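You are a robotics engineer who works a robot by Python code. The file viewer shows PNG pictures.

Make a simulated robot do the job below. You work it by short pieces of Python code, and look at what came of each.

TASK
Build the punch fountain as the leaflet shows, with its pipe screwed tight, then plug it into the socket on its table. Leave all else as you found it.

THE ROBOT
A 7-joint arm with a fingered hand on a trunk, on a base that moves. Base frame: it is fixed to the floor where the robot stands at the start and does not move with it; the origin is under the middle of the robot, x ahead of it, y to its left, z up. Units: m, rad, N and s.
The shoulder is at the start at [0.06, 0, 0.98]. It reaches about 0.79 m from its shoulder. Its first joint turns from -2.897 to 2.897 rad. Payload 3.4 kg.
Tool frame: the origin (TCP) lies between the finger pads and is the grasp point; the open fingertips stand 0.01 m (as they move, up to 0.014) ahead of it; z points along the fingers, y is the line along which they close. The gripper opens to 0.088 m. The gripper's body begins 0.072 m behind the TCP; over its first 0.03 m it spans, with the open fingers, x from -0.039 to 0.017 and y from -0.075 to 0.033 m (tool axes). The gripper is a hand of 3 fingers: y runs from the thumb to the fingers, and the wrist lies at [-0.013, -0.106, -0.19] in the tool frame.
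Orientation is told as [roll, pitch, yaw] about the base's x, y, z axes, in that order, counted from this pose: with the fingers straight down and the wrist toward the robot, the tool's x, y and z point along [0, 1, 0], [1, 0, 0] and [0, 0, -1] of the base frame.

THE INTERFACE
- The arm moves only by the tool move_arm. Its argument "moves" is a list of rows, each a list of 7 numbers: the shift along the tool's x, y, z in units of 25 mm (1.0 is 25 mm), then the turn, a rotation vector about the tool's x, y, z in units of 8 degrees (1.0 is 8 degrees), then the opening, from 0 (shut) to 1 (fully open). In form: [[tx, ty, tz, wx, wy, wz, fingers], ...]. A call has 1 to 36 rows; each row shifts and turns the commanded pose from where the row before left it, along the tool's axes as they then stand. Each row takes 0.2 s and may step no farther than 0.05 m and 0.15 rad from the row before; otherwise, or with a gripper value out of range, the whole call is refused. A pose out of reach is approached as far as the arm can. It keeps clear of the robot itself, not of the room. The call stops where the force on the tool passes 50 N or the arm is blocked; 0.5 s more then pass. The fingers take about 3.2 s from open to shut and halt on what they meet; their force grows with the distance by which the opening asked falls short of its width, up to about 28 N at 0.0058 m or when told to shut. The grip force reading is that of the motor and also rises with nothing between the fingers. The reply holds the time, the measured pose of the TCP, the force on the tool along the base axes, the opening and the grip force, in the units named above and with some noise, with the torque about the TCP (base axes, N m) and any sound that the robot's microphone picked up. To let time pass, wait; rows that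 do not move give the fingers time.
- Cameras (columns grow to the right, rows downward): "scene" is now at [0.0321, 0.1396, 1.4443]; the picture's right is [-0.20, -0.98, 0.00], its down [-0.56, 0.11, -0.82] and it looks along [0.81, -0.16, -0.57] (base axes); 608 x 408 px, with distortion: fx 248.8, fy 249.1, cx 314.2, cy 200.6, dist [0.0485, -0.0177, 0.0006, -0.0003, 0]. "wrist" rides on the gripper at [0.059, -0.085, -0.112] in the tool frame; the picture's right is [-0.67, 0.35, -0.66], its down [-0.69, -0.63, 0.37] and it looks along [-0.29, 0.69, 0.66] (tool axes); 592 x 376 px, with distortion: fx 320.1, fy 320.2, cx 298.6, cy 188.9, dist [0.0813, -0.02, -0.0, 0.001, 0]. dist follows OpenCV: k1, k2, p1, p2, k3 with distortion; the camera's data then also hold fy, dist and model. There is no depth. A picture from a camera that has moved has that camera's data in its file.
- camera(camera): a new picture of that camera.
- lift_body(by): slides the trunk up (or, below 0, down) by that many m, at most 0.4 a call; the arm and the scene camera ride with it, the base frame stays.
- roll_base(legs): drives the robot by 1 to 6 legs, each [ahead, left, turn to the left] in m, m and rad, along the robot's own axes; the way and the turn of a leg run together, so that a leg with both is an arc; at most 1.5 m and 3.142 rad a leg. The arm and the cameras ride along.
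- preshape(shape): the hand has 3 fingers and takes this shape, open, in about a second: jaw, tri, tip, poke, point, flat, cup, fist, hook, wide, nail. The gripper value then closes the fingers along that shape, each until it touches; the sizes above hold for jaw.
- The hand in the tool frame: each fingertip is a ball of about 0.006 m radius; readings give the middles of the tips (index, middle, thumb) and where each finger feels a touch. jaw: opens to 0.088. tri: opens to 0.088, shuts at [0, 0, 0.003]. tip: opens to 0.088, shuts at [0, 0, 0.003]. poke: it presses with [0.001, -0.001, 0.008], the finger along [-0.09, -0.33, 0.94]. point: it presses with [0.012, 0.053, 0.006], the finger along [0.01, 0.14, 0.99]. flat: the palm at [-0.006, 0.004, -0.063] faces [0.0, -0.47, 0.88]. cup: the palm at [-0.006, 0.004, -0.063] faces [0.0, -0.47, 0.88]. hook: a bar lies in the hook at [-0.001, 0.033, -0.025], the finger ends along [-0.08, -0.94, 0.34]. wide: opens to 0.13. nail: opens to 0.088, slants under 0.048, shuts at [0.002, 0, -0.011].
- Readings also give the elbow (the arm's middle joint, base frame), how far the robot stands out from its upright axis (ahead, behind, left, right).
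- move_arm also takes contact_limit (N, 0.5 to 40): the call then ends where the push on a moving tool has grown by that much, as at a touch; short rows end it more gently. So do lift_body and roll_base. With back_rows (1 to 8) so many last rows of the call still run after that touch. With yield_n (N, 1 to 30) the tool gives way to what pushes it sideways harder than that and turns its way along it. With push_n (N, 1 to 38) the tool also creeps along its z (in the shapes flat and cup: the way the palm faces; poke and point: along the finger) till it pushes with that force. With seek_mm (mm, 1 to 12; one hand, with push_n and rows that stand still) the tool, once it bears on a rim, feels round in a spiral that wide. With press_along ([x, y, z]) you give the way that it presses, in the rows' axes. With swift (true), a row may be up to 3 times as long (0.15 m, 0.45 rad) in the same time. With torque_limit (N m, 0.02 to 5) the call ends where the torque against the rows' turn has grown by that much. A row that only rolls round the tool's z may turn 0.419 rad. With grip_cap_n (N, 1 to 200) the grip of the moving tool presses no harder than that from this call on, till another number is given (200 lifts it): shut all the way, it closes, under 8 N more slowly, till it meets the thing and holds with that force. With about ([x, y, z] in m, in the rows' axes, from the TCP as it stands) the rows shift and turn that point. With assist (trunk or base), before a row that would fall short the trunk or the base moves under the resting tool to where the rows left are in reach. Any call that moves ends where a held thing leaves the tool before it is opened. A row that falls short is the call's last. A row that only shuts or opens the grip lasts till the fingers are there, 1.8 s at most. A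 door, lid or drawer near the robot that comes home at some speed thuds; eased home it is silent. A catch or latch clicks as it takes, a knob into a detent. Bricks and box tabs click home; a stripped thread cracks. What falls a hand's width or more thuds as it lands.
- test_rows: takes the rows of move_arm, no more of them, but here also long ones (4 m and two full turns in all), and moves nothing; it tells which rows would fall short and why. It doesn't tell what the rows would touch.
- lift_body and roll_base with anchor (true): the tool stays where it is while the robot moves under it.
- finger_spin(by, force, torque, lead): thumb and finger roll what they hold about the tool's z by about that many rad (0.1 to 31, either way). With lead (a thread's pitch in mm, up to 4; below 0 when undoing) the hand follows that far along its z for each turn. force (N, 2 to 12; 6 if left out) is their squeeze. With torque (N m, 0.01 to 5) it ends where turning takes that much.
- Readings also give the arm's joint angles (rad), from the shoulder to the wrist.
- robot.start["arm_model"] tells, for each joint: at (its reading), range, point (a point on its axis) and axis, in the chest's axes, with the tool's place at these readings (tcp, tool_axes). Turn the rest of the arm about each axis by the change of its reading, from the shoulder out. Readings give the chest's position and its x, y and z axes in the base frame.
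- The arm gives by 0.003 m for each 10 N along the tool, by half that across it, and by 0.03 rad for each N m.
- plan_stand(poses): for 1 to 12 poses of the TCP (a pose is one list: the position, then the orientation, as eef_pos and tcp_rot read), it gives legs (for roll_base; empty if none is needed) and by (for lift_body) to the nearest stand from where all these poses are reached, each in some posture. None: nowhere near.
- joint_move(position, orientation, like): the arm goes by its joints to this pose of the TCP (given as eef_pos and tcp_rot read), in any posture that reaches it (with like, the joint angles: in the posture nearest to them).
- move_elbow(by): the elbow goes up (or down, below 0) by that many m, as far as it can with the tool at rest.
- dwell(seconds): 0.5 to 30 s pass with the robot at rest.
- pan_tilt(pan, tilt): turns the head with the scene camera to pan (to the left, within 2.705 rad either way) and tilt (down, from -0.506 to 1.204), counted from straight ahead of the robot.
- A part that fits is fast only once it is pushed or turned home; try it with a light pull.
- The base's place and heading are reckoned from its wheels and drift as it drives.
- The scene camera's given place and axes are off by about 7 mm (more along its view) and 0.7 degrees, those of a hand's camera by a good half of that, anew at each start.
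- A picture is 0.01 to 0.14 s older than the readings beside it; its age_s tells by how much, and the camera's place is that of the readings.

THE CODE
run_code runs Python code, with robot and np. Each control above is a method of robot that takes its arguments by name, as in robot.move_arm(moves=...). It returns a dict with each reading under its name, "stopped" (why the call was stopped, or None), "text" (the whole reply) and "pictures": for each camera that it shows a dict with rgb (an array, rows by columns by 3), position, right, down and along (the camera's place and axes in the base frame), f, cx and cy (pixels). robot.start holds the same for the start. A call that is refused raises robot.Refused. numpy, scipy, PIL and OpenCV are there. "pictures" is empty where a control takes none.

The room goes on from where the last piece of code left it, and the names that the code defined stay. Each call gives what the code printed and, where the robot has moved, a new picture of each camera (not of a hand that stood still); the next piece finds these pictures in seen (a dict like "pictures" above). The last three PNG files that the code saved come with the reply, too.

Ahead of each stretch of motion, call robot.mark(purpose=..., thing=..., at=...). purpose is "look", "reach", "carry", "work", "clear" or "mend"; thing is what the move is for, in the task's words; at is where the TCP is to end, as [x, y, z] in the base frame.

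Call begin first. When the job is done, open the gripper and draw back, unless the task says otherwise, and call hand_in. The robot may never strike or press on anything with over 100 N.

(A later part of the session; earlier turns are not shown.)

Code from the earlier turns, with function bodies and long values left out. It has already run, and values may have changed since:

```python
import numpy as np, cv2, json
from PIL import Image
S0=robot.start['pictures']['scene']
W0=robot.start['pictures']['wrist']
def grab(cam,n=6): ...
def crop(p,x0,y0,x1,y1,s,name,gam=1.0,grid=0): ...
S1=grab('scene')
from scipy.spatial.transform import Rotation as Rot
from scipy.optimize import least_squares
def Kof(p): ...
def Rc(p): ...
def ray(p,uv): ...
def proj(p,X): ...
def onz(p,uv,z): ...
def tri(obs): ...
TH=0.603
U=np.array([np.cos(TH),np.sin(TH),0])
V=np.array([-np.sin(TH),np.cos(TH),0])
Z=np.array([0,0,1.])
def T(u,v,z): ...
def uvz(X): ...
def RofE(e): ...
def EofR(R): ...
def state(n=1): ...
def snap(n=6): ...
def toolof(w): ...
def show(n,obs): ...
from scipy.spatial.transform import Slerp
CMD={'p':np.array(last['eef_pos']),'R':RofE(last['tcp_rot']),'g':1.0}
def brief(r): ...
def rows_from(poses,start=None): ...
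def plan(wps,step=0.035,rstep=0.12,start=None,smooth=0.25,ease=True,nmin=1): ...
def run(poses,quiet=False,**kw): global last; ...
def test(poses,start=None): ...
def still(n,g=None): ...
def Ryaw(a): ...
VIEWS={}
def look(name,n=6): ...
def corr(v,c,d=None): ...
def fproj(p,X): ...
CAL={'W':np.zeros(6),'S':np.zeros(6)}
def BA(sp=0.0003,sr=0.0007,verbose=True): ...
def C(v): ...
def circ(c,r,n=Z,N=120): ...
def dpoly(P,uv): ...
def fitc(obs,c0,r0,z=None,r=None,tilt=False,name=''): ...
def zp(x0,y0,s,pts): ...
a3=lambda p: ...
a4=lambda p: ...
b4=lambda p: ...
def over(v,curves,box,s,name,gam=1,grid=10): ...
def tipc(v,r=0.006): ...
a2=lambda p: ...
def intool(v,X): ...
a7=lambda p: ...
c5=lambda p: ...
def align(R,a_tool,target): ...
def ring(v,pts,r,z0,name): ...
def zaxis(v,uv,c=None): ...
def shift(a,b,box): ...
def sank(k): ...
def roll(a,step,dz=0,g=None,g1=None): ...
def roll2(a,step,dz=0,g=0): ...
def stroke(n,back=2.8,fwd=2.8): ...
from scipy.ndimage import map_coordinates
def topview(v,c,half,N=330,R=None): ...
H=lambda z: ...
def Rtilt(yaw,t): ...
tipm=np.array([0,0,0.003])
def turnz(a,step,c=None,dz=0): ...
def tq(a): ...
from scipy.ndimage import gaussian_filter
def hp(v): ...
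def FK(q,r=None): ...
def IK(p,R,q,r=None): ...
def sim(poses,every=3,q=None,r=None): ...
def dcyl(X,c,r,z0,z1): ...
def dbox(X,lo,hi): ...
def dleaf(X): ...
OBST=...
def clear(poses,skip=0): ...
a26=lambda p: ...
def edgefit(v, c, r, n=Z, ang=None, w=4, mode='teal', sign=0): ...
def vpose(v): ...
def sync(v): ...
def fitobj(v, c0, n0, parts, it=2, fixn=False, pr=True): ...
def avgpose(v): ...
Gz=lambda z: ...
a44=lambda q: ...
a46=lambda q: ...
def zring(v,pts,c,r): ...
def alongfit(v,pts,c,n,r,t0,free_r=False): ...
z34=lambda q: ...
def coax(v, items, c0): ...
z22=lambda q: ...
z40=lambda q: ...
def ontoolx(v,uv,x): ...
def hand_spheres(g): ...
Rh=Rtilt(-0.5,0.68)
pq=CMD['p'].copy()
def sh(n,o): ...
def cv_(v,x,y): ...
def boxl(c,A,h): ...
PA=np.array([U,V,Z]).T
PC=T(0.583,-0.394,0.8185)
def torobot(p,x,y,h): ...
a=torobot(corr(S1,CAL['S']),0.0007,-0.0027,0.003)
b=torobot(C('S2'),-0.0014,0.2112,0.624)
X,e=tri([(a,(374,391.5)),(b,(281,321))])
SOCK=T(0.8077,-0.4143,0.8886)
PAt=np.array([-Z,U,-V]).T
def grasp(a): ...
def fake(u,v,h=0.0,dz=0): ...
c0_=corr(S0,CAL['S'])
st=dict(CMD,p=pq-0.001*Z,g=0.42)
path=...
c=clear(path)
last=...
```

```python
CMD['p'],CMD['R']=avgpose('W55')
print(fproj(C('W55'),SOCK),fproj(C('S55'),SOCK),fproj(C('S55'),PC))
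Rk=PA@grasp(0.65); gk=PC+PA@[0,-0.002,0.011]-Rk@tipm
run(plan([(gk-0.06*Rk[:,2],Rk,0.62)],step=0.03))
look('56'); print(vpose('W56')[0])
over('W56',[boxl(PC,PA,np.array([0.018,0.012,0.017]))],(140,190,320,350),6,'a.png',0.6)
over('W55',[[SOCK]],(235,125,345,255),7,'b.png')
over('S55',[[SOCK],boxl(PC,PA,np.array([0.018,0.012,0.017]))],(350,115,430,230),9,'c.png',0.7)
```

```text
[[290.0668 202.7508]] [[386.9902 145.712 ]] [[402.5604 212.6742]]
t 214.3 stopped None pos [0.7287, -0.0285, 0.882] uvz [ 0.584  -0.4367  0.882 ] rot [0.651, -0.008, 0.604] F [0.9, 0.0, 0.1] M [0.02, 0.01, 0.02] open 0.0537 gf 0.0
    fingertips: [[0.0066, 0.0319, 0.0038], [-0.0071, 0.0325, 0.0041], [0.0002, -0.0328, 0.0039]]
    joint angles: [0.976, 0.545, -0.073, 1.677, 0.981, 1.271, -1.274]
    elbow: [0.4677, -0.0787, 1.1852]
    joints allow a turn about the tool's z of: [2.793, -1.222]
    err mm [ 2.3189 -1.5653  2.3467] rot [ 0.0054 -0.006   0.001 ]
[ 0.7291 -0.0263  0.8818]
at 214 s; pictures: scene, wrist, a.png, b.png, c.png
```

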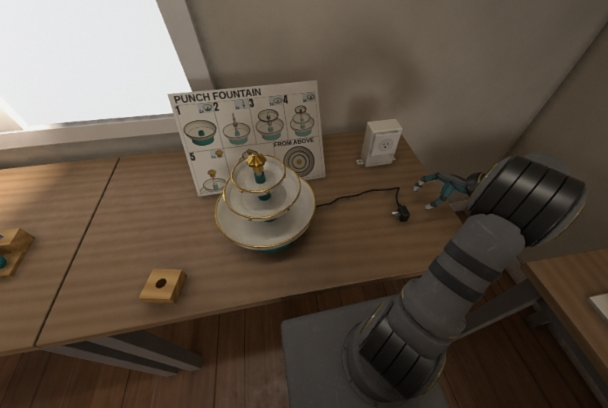

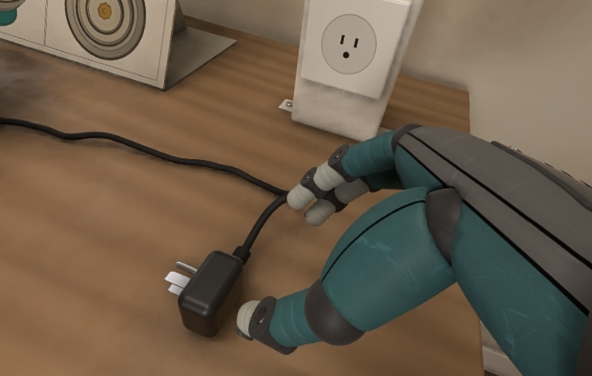

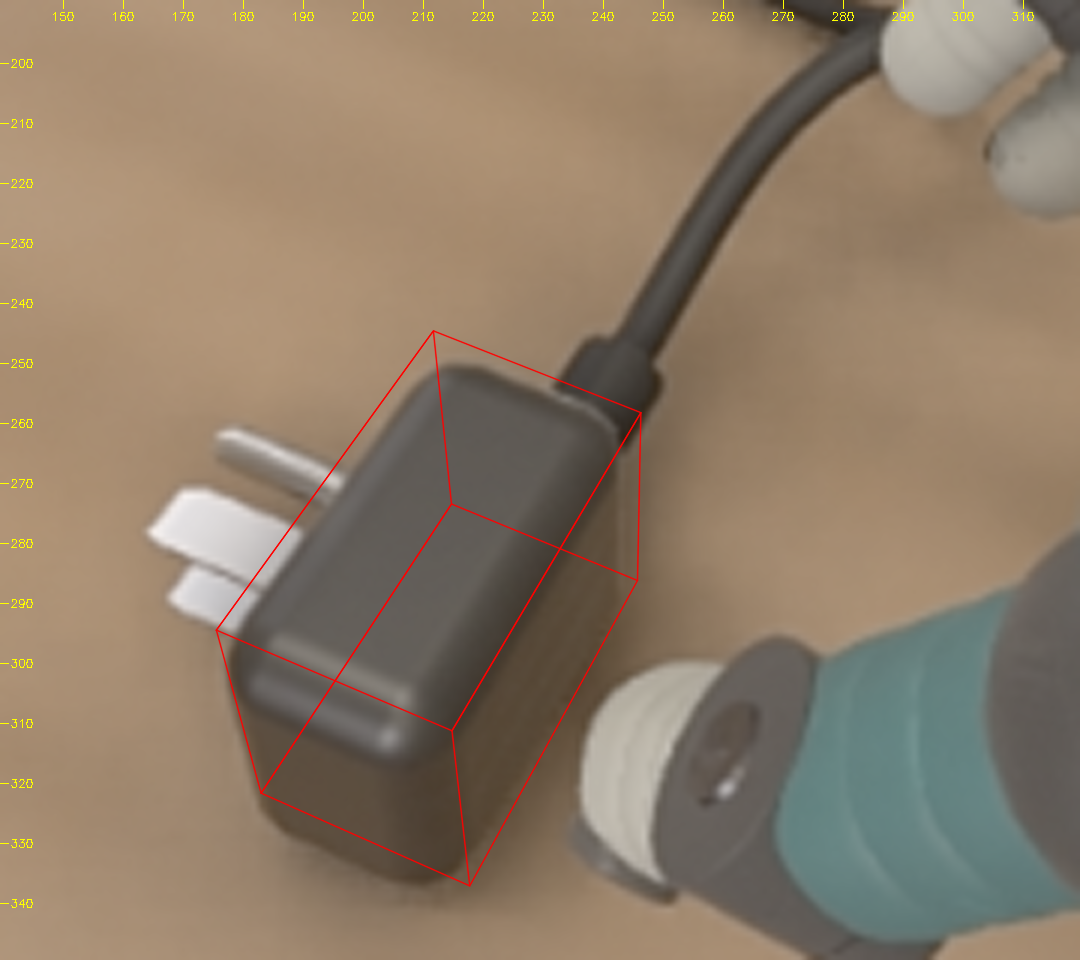

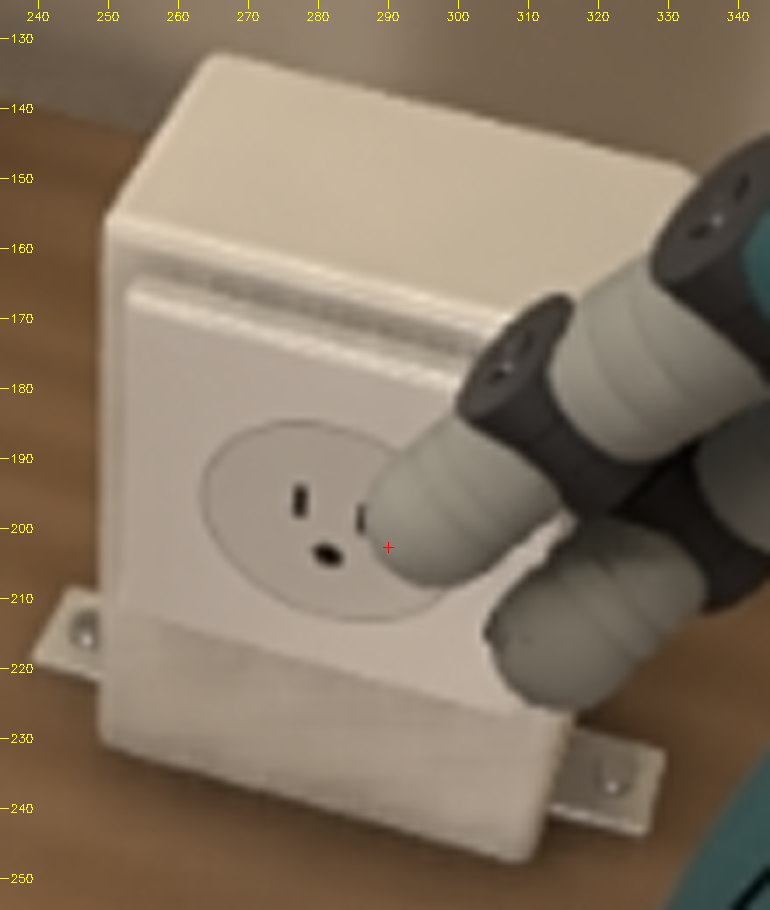

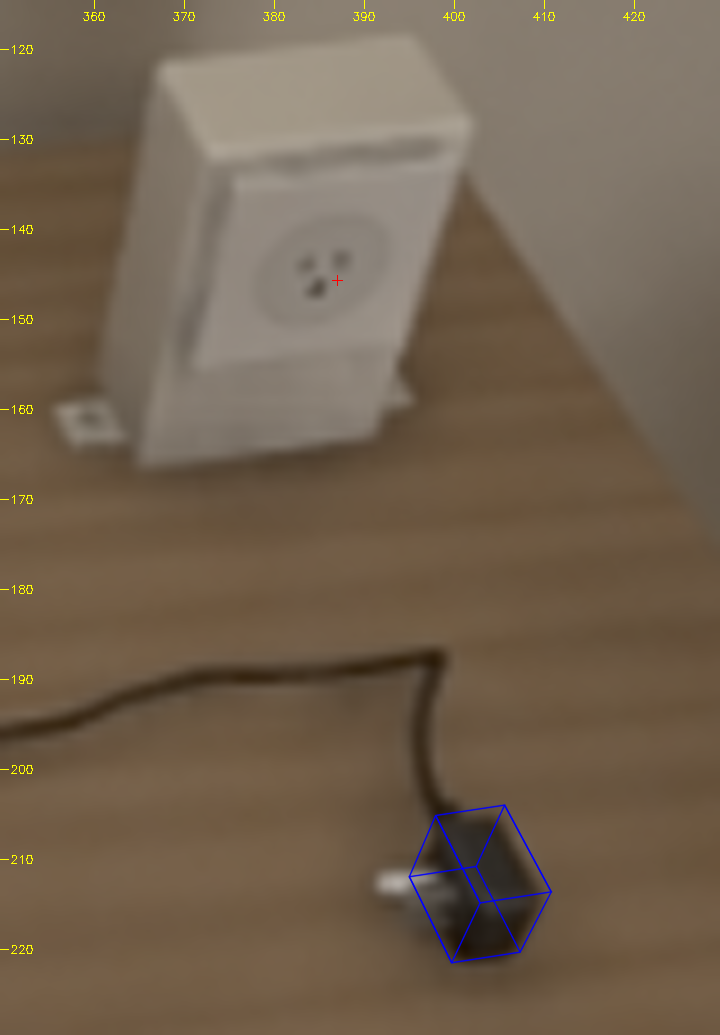

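```python
from scipy.spatial import ConvexHull
import itertools
SG=np.array(list(itertools.product((-1,1),repeat=3)))
def rbox_res(cv,pts,c,A,h,rr):
    # signed distance (m->px) of view rays to a rounded box
    out=[]; o=A.T@(cv['position']-c); d=np.array(pts)@A; t0=np.linalg.norm(o); ts=t0+np.linspace(-0.04,0.04,161)
    X=o+ts[None,:,None]*d[:,None,:]; q=abs(X)-(h-rr); s=np.linalg.norm(np.maximum(q,0),axis=-1)+np.minimum(q.max(-1),0)-rr
    return s.min(1)*cv['f']/t0
def rbox_out(cv,c,A,h,rr):
    P=np.vstack([circ(c+A@(s*(h-rr)),rr,c+A@(s*(h-rr))-cv['position'],24) for s in SG]); hl=ConvexHull(fproj(cv,P)); return P[np.r_[hl.vertices,hl.vertices[0]]]
def sil(v,c,A,h,rr,w=4,skip=()):
    cv=C(v); P=fproj(cv,rbox_out(cv,c,A,h,rr)); L=np.r_[0,np.cumsum(np.linalg.norm(np.diff(P,axis=0),axis=1))]; xs=np.linspace(0,L[-1],90,endpoint=False)
    Q=np.c_[np.interp(xs,L,P[:,0]),np.interp(xs,L,P[:,1])]; t=np.roll(Q,-1,0)-np.roll(Q,1,0); n=np.c_[t[:,1],-t[:,0]]; n/=np.linalg.norm(n,axis=1)[:,None]; n*=np.sign(((Q-Q.mean(0))*n).sum(1))[:,None]
    g=VIEWS[v]['rgb'][...,0]; s=np.arange(-w,w+.01,0.1); out=[]
    for p,d in zip(Q,n):
        if any(x0<p[0]<x1 and y0<p[1]<y1 for x0,y0,x1,y1 in skip): continue
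        pr=gaussian_filter(map_coordinates(g,[p[1]+s*d[1],p[0]+s*d[0]],order=1),5); gr=np.gradient(pr)
        if gr.max()>0.8: out.append(p+d*s[gr.argmax()])
    return np.array(out)
hP=np.array([0.018,0.011,0.017]); rrP=0.004; cs={v:PC.copy() for v in ('W56','W15','W2','W12')}; cs['W56']=PC-0.001*U
SK={'W56':[(228,240,252,268),(160,255,200,297)],'W15':[(235,50,248,65),(242,73,257,90)],'W2':[(392,325,403,338),(370,330,392,353)],'W12':[(360,290,402,312),(360,300,390,325)]}
Rz=lambda a:Rot.from_rotvec([0,0,a]).as_matrix()
yw={v:0.0 for v in cs}
for it in range(3):
    RAYS={v:[ray(C(v),q) for q in sil(v,cs[v],Rz(yw[v])@PA,hP,rrP,5 if v=='W56' else 3,SK[v])] for v in cs}; CV={v:C(v) for v in cs}
    def un(x):
        h=x[:3]; return h,x[3],{v:np.r_[x[6+2*i:8+2*i],0.802+h[2]] for i,v in enumerate(cs)},{v:(x[4] if v=='W56' else x[5]) for v in cs}
    def res(x):
        h,rr,c,y=un(x); return np.concatenate([rbox_res(CV[v],RAYS[v],c[v],Rz(y[v])@PA,h,rr) for v in cs])
    s=least_squares(res,np.r_[hP,rrP,yw['W56'],yw['W15'],np.ravel([cs[v][:2] for v in cs])],x_scale=0.001,loss='soft_l1',f_scale=0.3,diff_step=None); hP,rrP,cs,yw=un(s.x)
    print(hP,rrP,{v:uvz(c) for v,c in cs.items()},yw,np.std(s.fun))
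PC2=cs['W56']; PA2=Rz(yw['W56'])@PA
z56=lambda q:zp(140,190,6,[q])[0]
for n,q,S_ in (('earth tip',(217,438),0),('blade tip +D',(190,487),0.007),('blade tip -D',(146,530),0.007),('low blade -D',(166,598),-0.006),('relief L',(595,337),0),('relief R',(662,385),0)):
    print(n,PA2.T@(onz(C('W56'),z56(q),PC2[2]+S_)-PC2))
over('W56',[rbox_out(C('W56'),PC2,PA2,hP,rrP)],(140,220,280,350),7,'a.png',0.6)
crop(VIEWS['W56'],270,0,430,150,7,'b.png',1,10)
```

```text
[0.0195 0.0117 0.0176] 0.005452690762629917 {'W56': array([ 0.5807, -0.3943,  0.8196]), 'W15': array([ 0.5832, -0.3888,  0.8196]), 'W2': array([ 0.5824, -0.3936,  0.8196]), 'W12': array([ 0.5813, -0.3907,  0.8196])} {'W56': np.float64(-0.004171291281128423), 'W15': np.float64(-0.019171662200656768), 'W2': np.float64(-0.019171662200656768), 'W12': np.float64(-0.019171662200656768)} 0.17973877533664653
[0.0197 0.0117 0.0178] 0.005978702608285424 {'W56': array([ 0.5805, -0.3944,  0.8198]), 'W15': array([ 0.5834, -0.3884,  0.8198]), 'W2': array([ 0.5823, -0.3933,  0.8198]), 'W12': array([ 0.5801, -0.3904,  0.8198])} {'W56': np.float64(-0.0014241816456205196), 'W15': np.float64(-0.018403925905265166), 'W2': np.float64(-0.018403925905265166), 'W12': np.float64(-0.018403925905265166)} 0.1866049245968662
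[0.0197 0.0117 0.0178] 0.005949373375181431 {'W56': array([ 0.5805, -0.3944,  0.8198]), 'W15': array([ 0.5834, -0.3885,  0.8198]), 'W2': array([ 0.5823, -0.3933,  0.8198]), 'W12': array([ 0.5801, -0.3904,  0.8198])} {'W56': np.float64(0.00020669211349062352), 'W15': np.float64(-0.01772548499484425), 'W2': np.float64(-0.01772548499484425), 'W12': np.float64(-0.01772548499484425)} 0.1824484438540619
earth tip [0.0085 0.032  0.    ]
blade tip +D [-0.0006  0.0275  0.007 ]
blade tip -D [-0.0061  0.0284  0.007 ]
low blade -D [-0.0063  0.0283 -0.006 ]
relief L [0.0366 0.0022 0.    ]
relief R [ 0.0339 -0.0076  0.    ]
at 214 s; pictures: a.png, b.png
```

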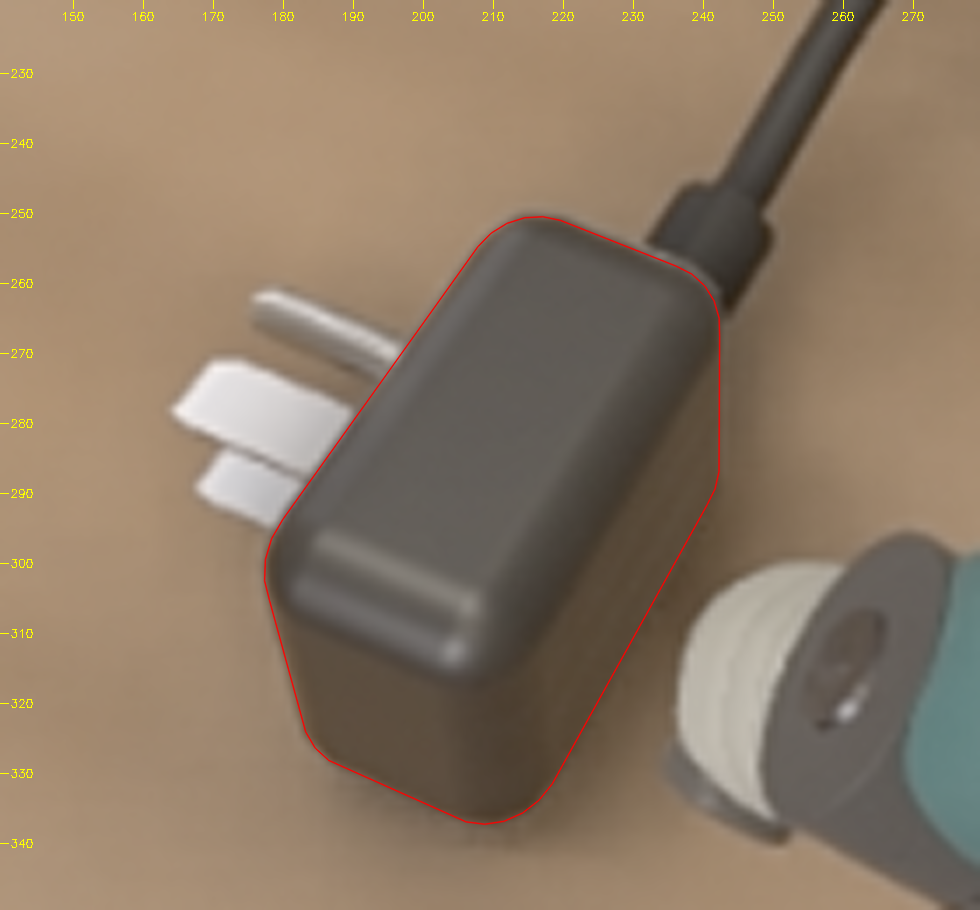

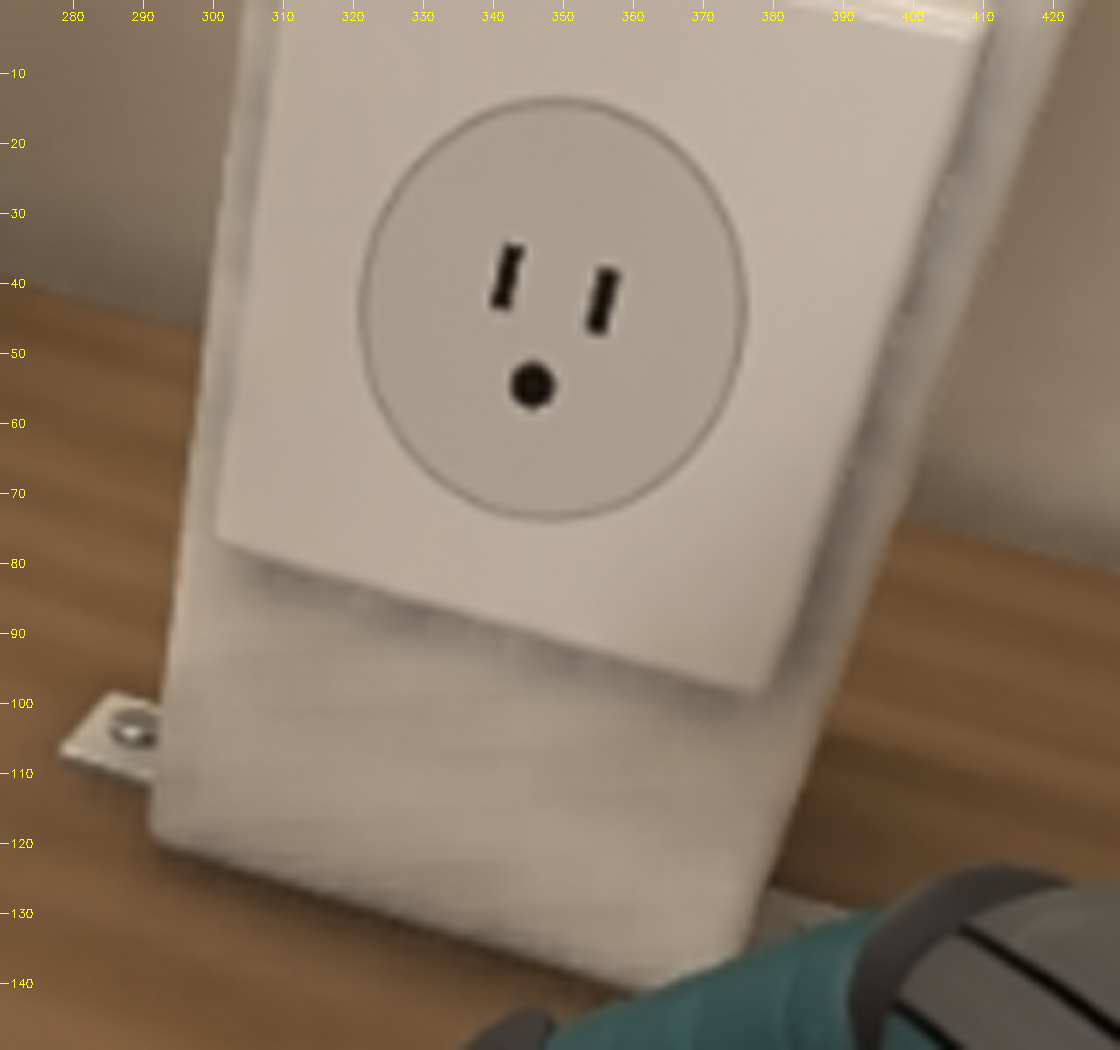

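```python
zs56=lambda q:zp(270,0,7,[q])[0]; zs55=lambda q:zp(235,125,7,[q])[0]; zS=lambda q:zp(350,115,9,[q])[0]
E2=sh('earth',{'W56':zs56((532.5,385)),'W55':zs55((328,555)),'S55':zS((316,289))})
sh('slotL',{'W56':zs56((507,277)),'W55':zs55((300,501)),'S55':zS((306,264))})
sh('screwL',{'W56':zs56((133,730)),'W55':zs55((86,630)),'S55':zS((89,419))})
def linedir(v,a,b):
    n=np.cross(ray(C(v),a),ray(C(v),b)); d=np.cross(n,Z); d*=np.sign(d@V); return np.arctan2(-d@U,d@V)
print('yaw',linedir('W56',zs56((230,543)),zs56((745,691))),linedir('W56',zs56((170,845)),zs56((640,988))),linedir('W55',zs55((225,53)),zs55((670,162))),linedir('W55',zs55((110,747)),zs55((510,862))))
SOCK=E2.copy()
aG=0.72; Gq=grasp(aG); gp=np.array([0.0,-0.0042,0.0114]); tipm2=np.array([-0.0002,-0.001,0.0035])
Rk=PA2@Gq; gk=PC2+PA2@gp-Rk@tipm2
Ri=PAt@Gq; gi=SOCK-PAt@[0.009,0.0117,0]+PAt@gp-Ri@tipm2
CMD['p'],CMD['R']=avgpose('W56'); dd=CMD['p']-vpose('W56')[0]; print(dd)
ps=plan([(gk,Rk,0.6),(gk+0.08*Z,Rk,0),(gi-0.08*U+0.02*Z,Ri,0),(gi+0.01*U,Ri,0)]); sim(ps,6); t=test(ps)
if t['text'].startswith('every'):
    run(plan([(gk+dd+0.018*Z-0.006*Rk[:,2],Rk,0.62),(gk+dd+0.001*Z,Rk,0.6)],step=0.015),contact_limit=3)
    look('57'); p,R=vpose('W57'); print(p-gk)
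    over('W57',[rbox_out(C('W57'),PC2,PA2,hP,rrP)]+tipc('W57'),(190,170,350,330),6,'a.png',0.6)
```

```text
earth [0.889  0.1214 0.8918] uvz [ 0.801  -0.4042  0.8918] [array([-1.6,  1.5]), array([ 0.2, -1.2]), array([ 0.4, -0. ])]
slotL [0.8857 0.1269 0.9036] uvz [ 0.8015 -0.3978  0.9036] [array([-1.7,  1.5]), array([ 0.3, -1.2]), array([ 0.4, -0. ])]
screwL [0.8844 0.1939 0.8048] uvz [ 0.8384 -0.3419  0.8048] [array([-1. ,  0.4]), array([ 0.5, -1. ]), array([0.2, 0.2])]
yaw -0.010913737904811057 0.006521065430451737 0.0051683285646945895 -0.004010965198585262
[-0.0002 -0.0011  0.0001]
0 [ 0.584 -0.426  0.868] [ 0.98  0.56 -0.06  1.71  1.    1.25 -1.3 ] 0.0 elb [ 0.34 -0.33  1.18] wr [ 0.48 -0.55  1.01]
6 [ 0.597 -0.403  0.915] [ 0.92  0.48 -0.08  1.71  0.99  1.31 -0.9 ] 0.0 elb [ 0.34 -0.31  1.2 ] wr [ 0.49 -0.54  1.04]
12 [ 0.638 -0.409  0.917] [ 0.84  0.6  -0.14  1.56  1.    1.34 -0.17] 0.0 elb [ 0.36 -0.33  1.18] wr [ 0.52 -0.55  1.03]
18 [ 0.678 -0.415  0.919] [ 0.76  0.69 -0.19  1.45  1.04  1.39  0.56] 0.0 elb [ 0.38 -0.33  1.16] wr [ 0.55 -0.56  1.03]
24 [ 0.776 -0.418  0.903] [ 0.67  0.97 -0.18  1.01  1.1   1.4   1.2 ] 0.0001 elb [ 0.43 -0.34  1.1 ] wr [ 0.64 -0.55  1.01]
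25 [ 0.793 -0.418  0.9  ] [ 0.66  1.05 -0.18  0.89  1.11  1.41  1.25] 0.0 elb [ 0.44 -0.34  1.08] wr [ 0.66 -0.55  1.01]
every row is in reach
fingertips at the last pose, as now bent (base frame): [[0.897, 0.108, 0.865], [0.883, 0.11, 0.865], [0.89, 0.108, 0.93]]
t 217.2 stopped None pos [0.705, -0.0016, 0.8348] uvz [ 0.5798 -0.4011  0.8348] rot [0.723, 0.005, 0.604] F [-0.5, 0.0, -0.2] M [-0.01, 0.02, 0.01] open 0.0537 gf 0.1
    fingertips: [[0.0066, 0.0319, 0.0038], [-0.0071, 0.0325, 0.0041], [0.0002, -0.0328, 0.0039]]
    joint angles: [0.974, 0.597, -0.044, 1.803, 1.04, 1.204, -1.368]
    elbow: [0.4744, -0.0814, 1.1759]
    joints allow a turn about the tool's z of: [2.967, -1.571]
    err mm [-1.0184 -0.2231 -0.2303] rot [-0.0004  0.0058  0.0008]
[-0.0014 -0.0018  0.0011]
at 217 s; pictures: scene, wrist, a.png
```

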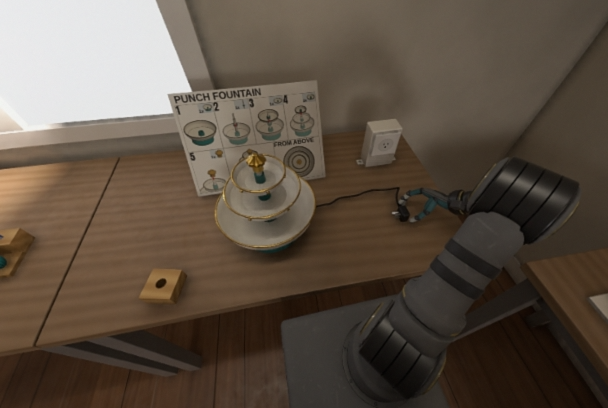

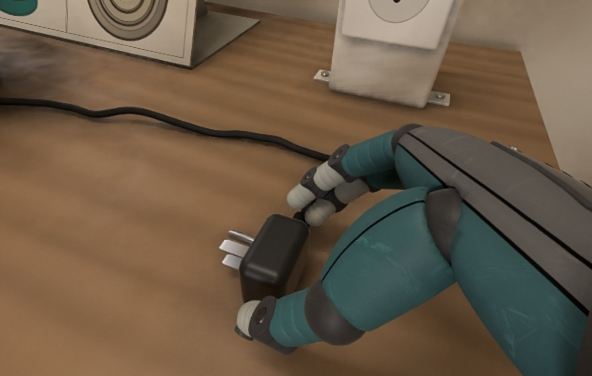

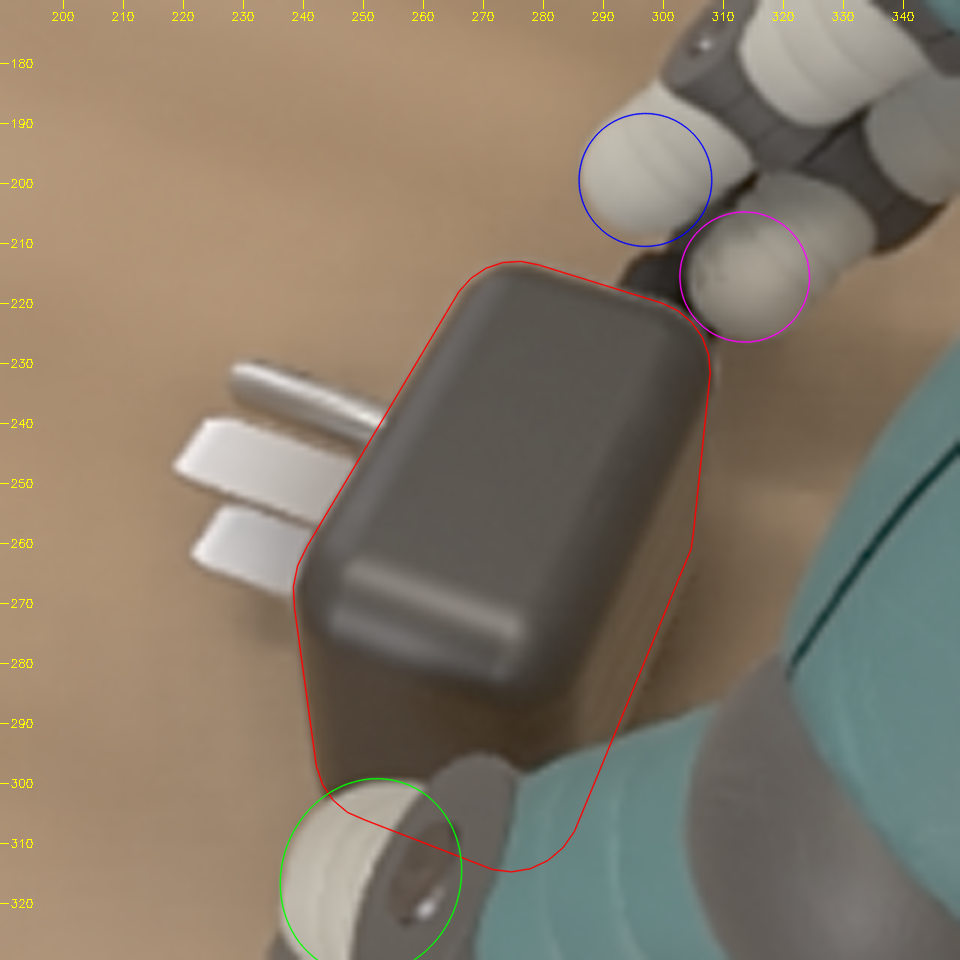

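```python
print([PA2.T@(p+R@t-PC2) for t in VIEWS['W57']['tips']])
pq=CMD['p']+0.0012*U+0.0004*V-0.0013*Z
run([(pq,Rk,0.6),(pq,Rk,0.55)]+[(pq,Rk,0)]*4,grip_cap_n=22)
look('58'); p,R=vpose('W58'); print(p-gk); print([PA2.T@(p+R@t-PC2) for t in VIEWS['W58']['tips']])
over('W58',[rbox_out(C('W58'),PC2,PA2,hP,rrP)]+tipc('W58'),(190,170,350,330),6,'a.png',0.6)
```

```text
[array([0.0307, 0.0003, 0.0166]), array([ 0.0313, -0.0097,  0.0073]), array([-0.034 , -0.0043,  0.0127])]
t 218.7 stopped None pos [0.7059, -0.002, 0.8337] uvz [ 0.5803 -0.402   0.8337] rot [0.722, 0.002, 0.602] F [0.7, 0.6, 1.6] M [0.06, -0.03, 0.04] open 0.0331 gf 22.2
    mean force: [0.33, 0.18, 1.3]
    fingertips: [[0.0069, 0.0251, 0.0034], [-0.0081, 0.0245, 0.004], [0.0008, -0.0216, 0.0018]]
    touch: [[0.0066, 0.0214, 0.0038], [-0.0081, 0.0216, 0.0031], [0.0015, -0.0177, 0.0014]]
    joint angles: [0.974, 0.604, -0.042, 1.798, 1.044, 1.201, -1.37]
    elbow: [0.4791, -0.0839, 1.1746]
    joints allow a turn about the tool's z of: [2.967, -1.571]
    err mm [-0.8799 -1.6331 -0.0303] rot [ 0.0005  0.0028 -0.0012]
[ 0.0005 -0.0013  0.0007]
[array([ 0.0258, -0.0003,  0.0167]), array([ 0.0251, -0.0112,  0.0064]), array([-0.0209, -0.0059,  0.0141])]
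at 219 s; pictures: scene, wrist, a.png
```

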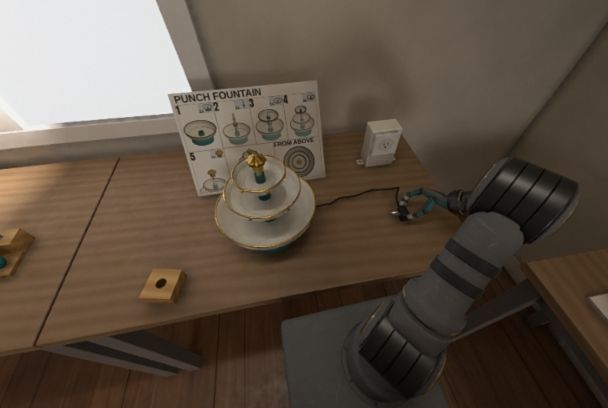

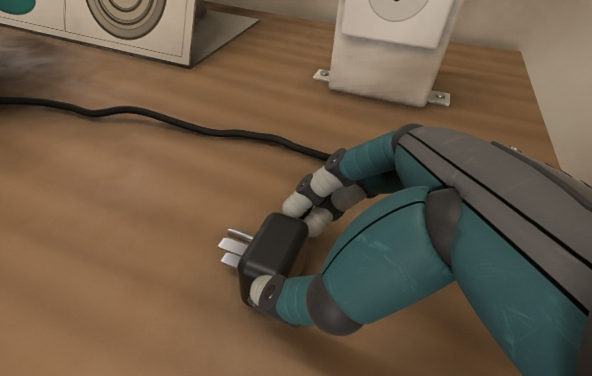

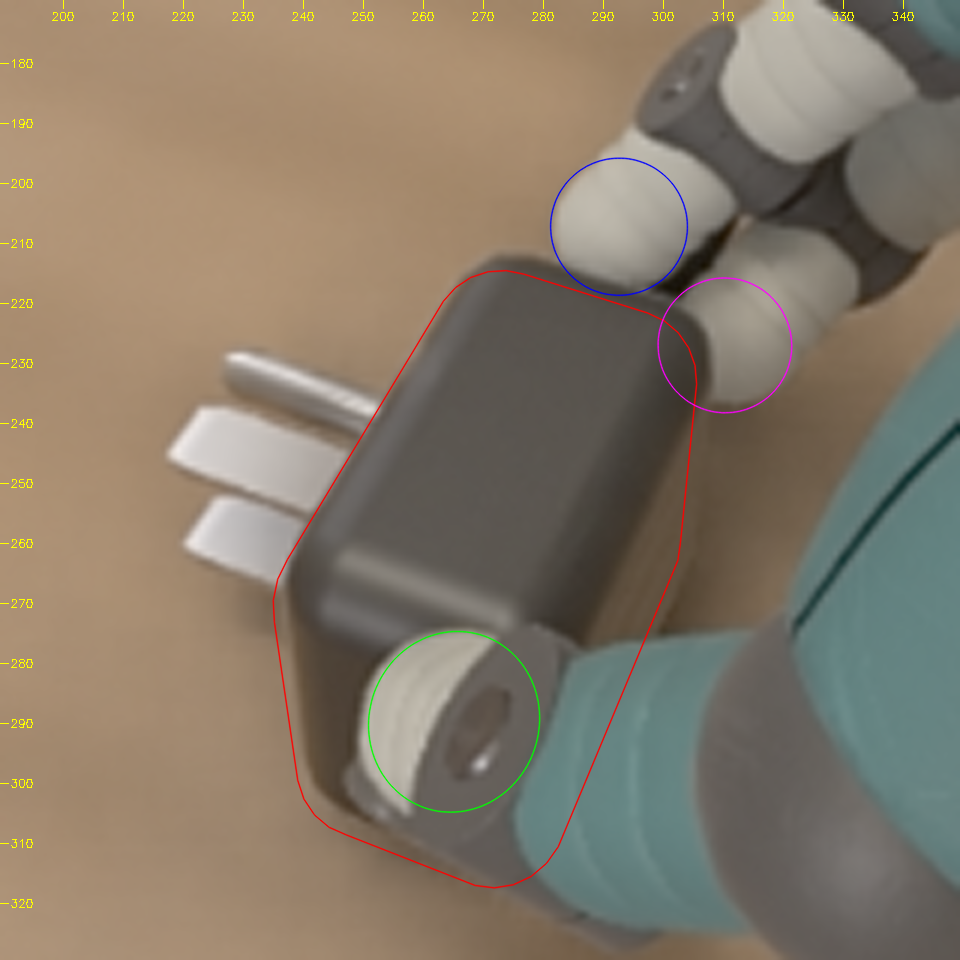

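```python
p,R=vpose('W57'); pc_t=R.T@(PC2-p)+np.array([0.0006,0.0005,0]); PA_t=R.T@PA2
def plugpose(face_gap,A=None,S_=None):
    A=PAt if A is None else A; S_=SOCK if S_ is None else S_
    Ri=A@PA_t.T; c=S_-A@[0.0088,0.0113+face_gap,0]; return c-Ri@pc_t,Ri
gi,Ri=plugpose(0.055)
robot.mark(purpose="carry", thing="plug", at=list(plugpose(0)[0]))
pq=CMD['p']
ps=plan([(pq+0.05*Z,Rk,0),(T(0.66,-0.412,0.925),Slerp([0,1],Rot.from_matrix([Rk,Ri]))(0.7).as_matrix(),0),(gi,Ri,0)],step=0.02,rstep=0.14,smooth=0.5)
OBST['sock']=lambda X:dbox(X,(0.80,-0.455,0.8),(0.87,-0.353,0.95))
clear(ps)
run(ps); look('59'); p,R=vpose('W59'); print(p-gi)
over('W59',[rbox_out(C('W59'),p+R@pc_t,R@PA_t,hP,rrP),[SOCK]],(60,130,360,350),4,'a.png',0.7)
over('S59',[rbox_out(C('S59'),p+R@pc_t,R@PA_t,hP,rrP),[SOCK]],(350,115,450,210),10,'b.png',0.7)
```

```text
{'pipe': (0.38, 1), 'basin': (0.257, 0), 'leaf': (0.227, 18), 'table': (0.029, 0), 'bowlL': (0.301, 4), 'bowlS': (0.345, 5), 'gold': (0.399, 10), 'sock': (0.06, 18)}
t 223.0 stopped None pos [0.8349, 0.0671, 0.9] uvz [ 0.7257 -0.4182  0.9   ] rot [-0.962, 1.564, -2.658] F [0.1, -0.1, 0.4] M [-0.07, -0.01, 0.03] open 0.0327 gf 21.6
    fingertips: [[0.0069, 0.0251, 0.0034], [-0.0081, 0.0245, 0.004], [0.0008, -0.0216, 0.0018]]
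    touch: [[0.0064, 0.0222, 0.0037], [-0.0079, 0.0227, 0.0039], [0.0006, -0.0193, 0.0026]]
    joint angles: [0.702, 0.815, -0.199, 1.299, 1.093, 1.382, 1.056]
    elbow: [0.5227, -0.0428, 1.133]
    joints allow a turn about the tool's z of: [0.698, -3.316]
    err mm [-1.6917 -0.1172 -2.2776] rot [-0.0072  0.0009 -0.0032]
[-0.0009 -0.0008 -0.0036]
at 223 s; pictures: scene, wrist, a.png, b.png
```

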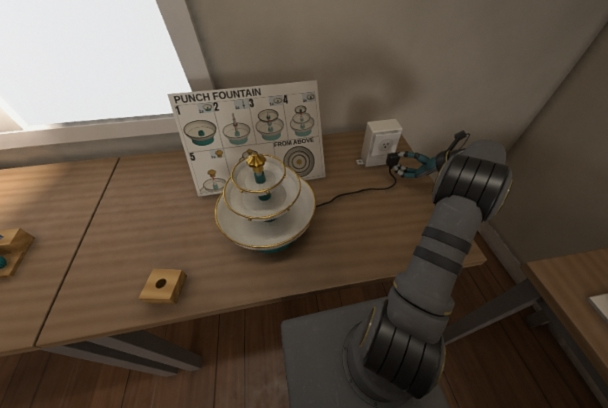

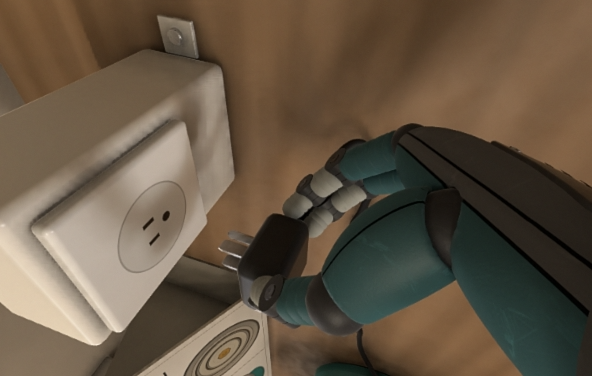

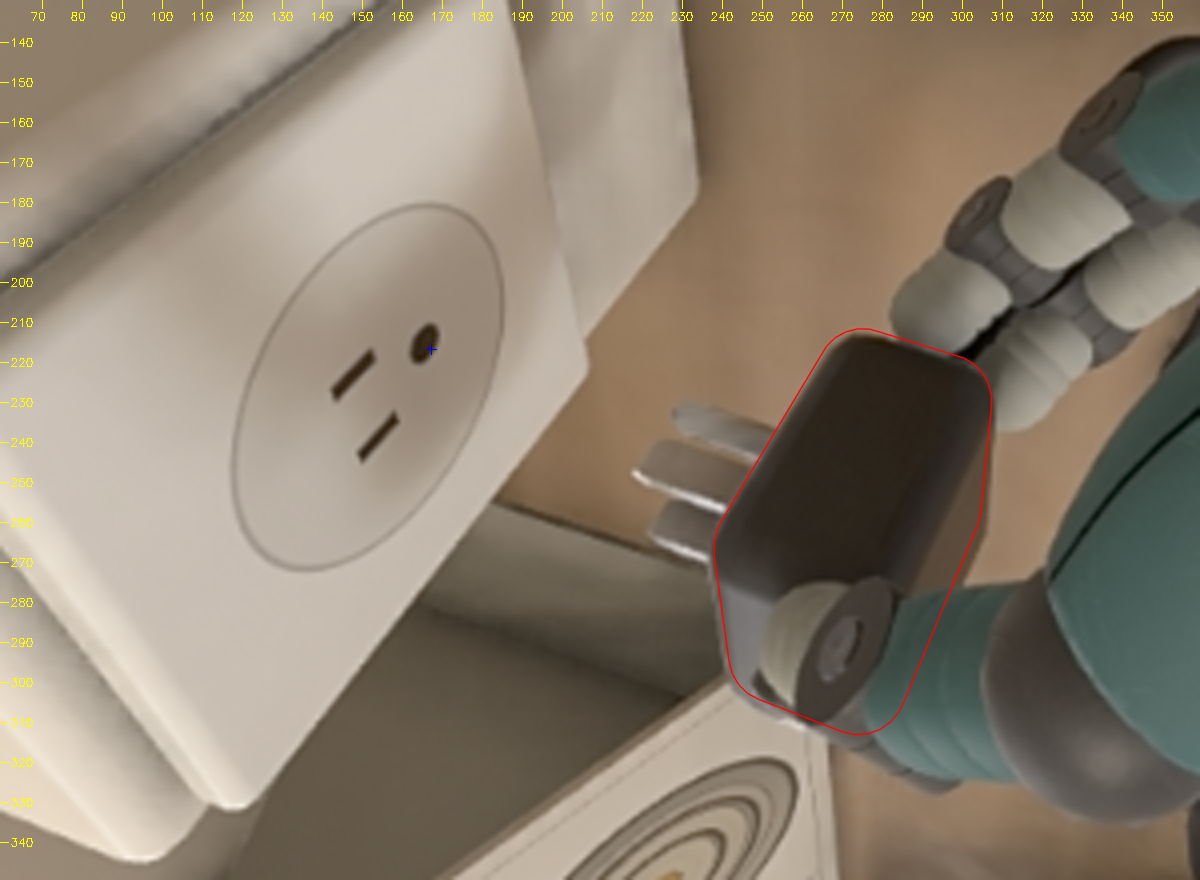

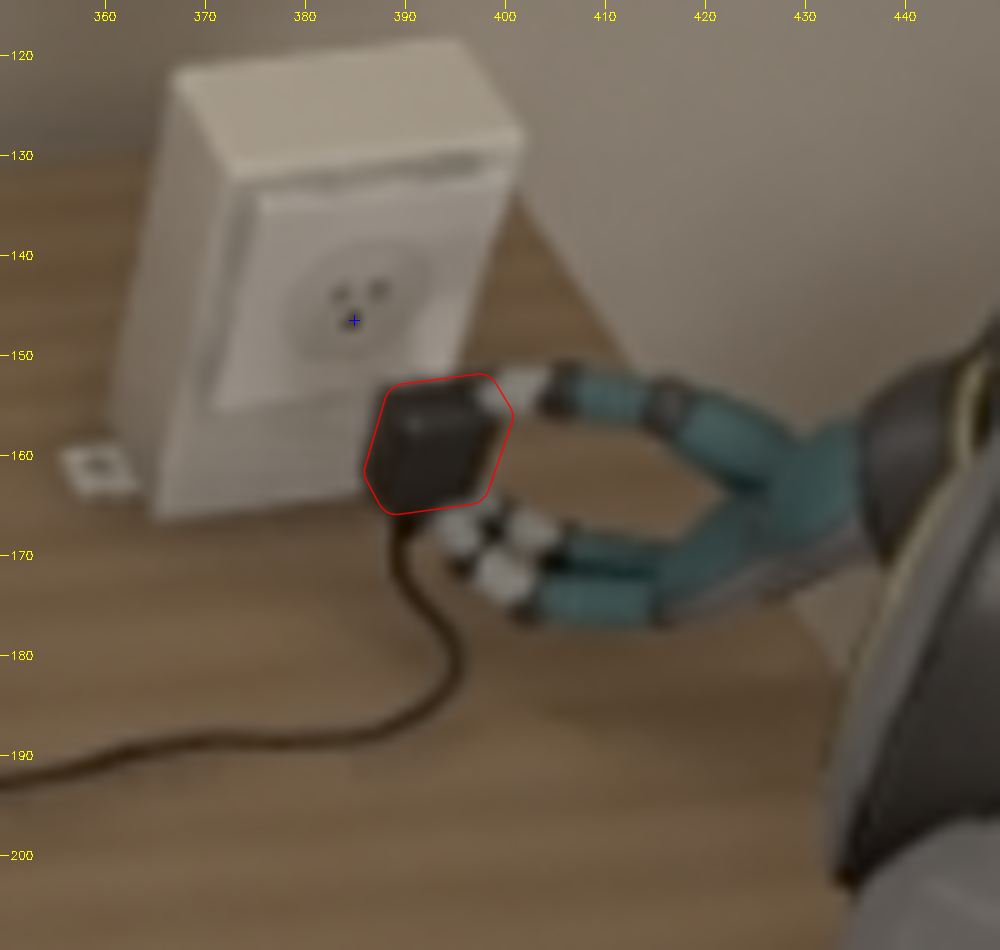

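```python
crop(VIEWS['W59'],110,170,200,280,10,'a.png',1,10)
im=np.hstack([crop(VIEWS[k],212,205,282,315,10,None,0.7,10) for k in ('W57','W59')]); Image.fromarray(im).save('b.png')
crop(VIEWS['W59'],0,0,260,360,3,'c.png',1,20)
print(pc_t)
```

```text
[-0.0042  0.0018  0.0161]
at 223 s; pictures: a.png, b.png, c.png
```

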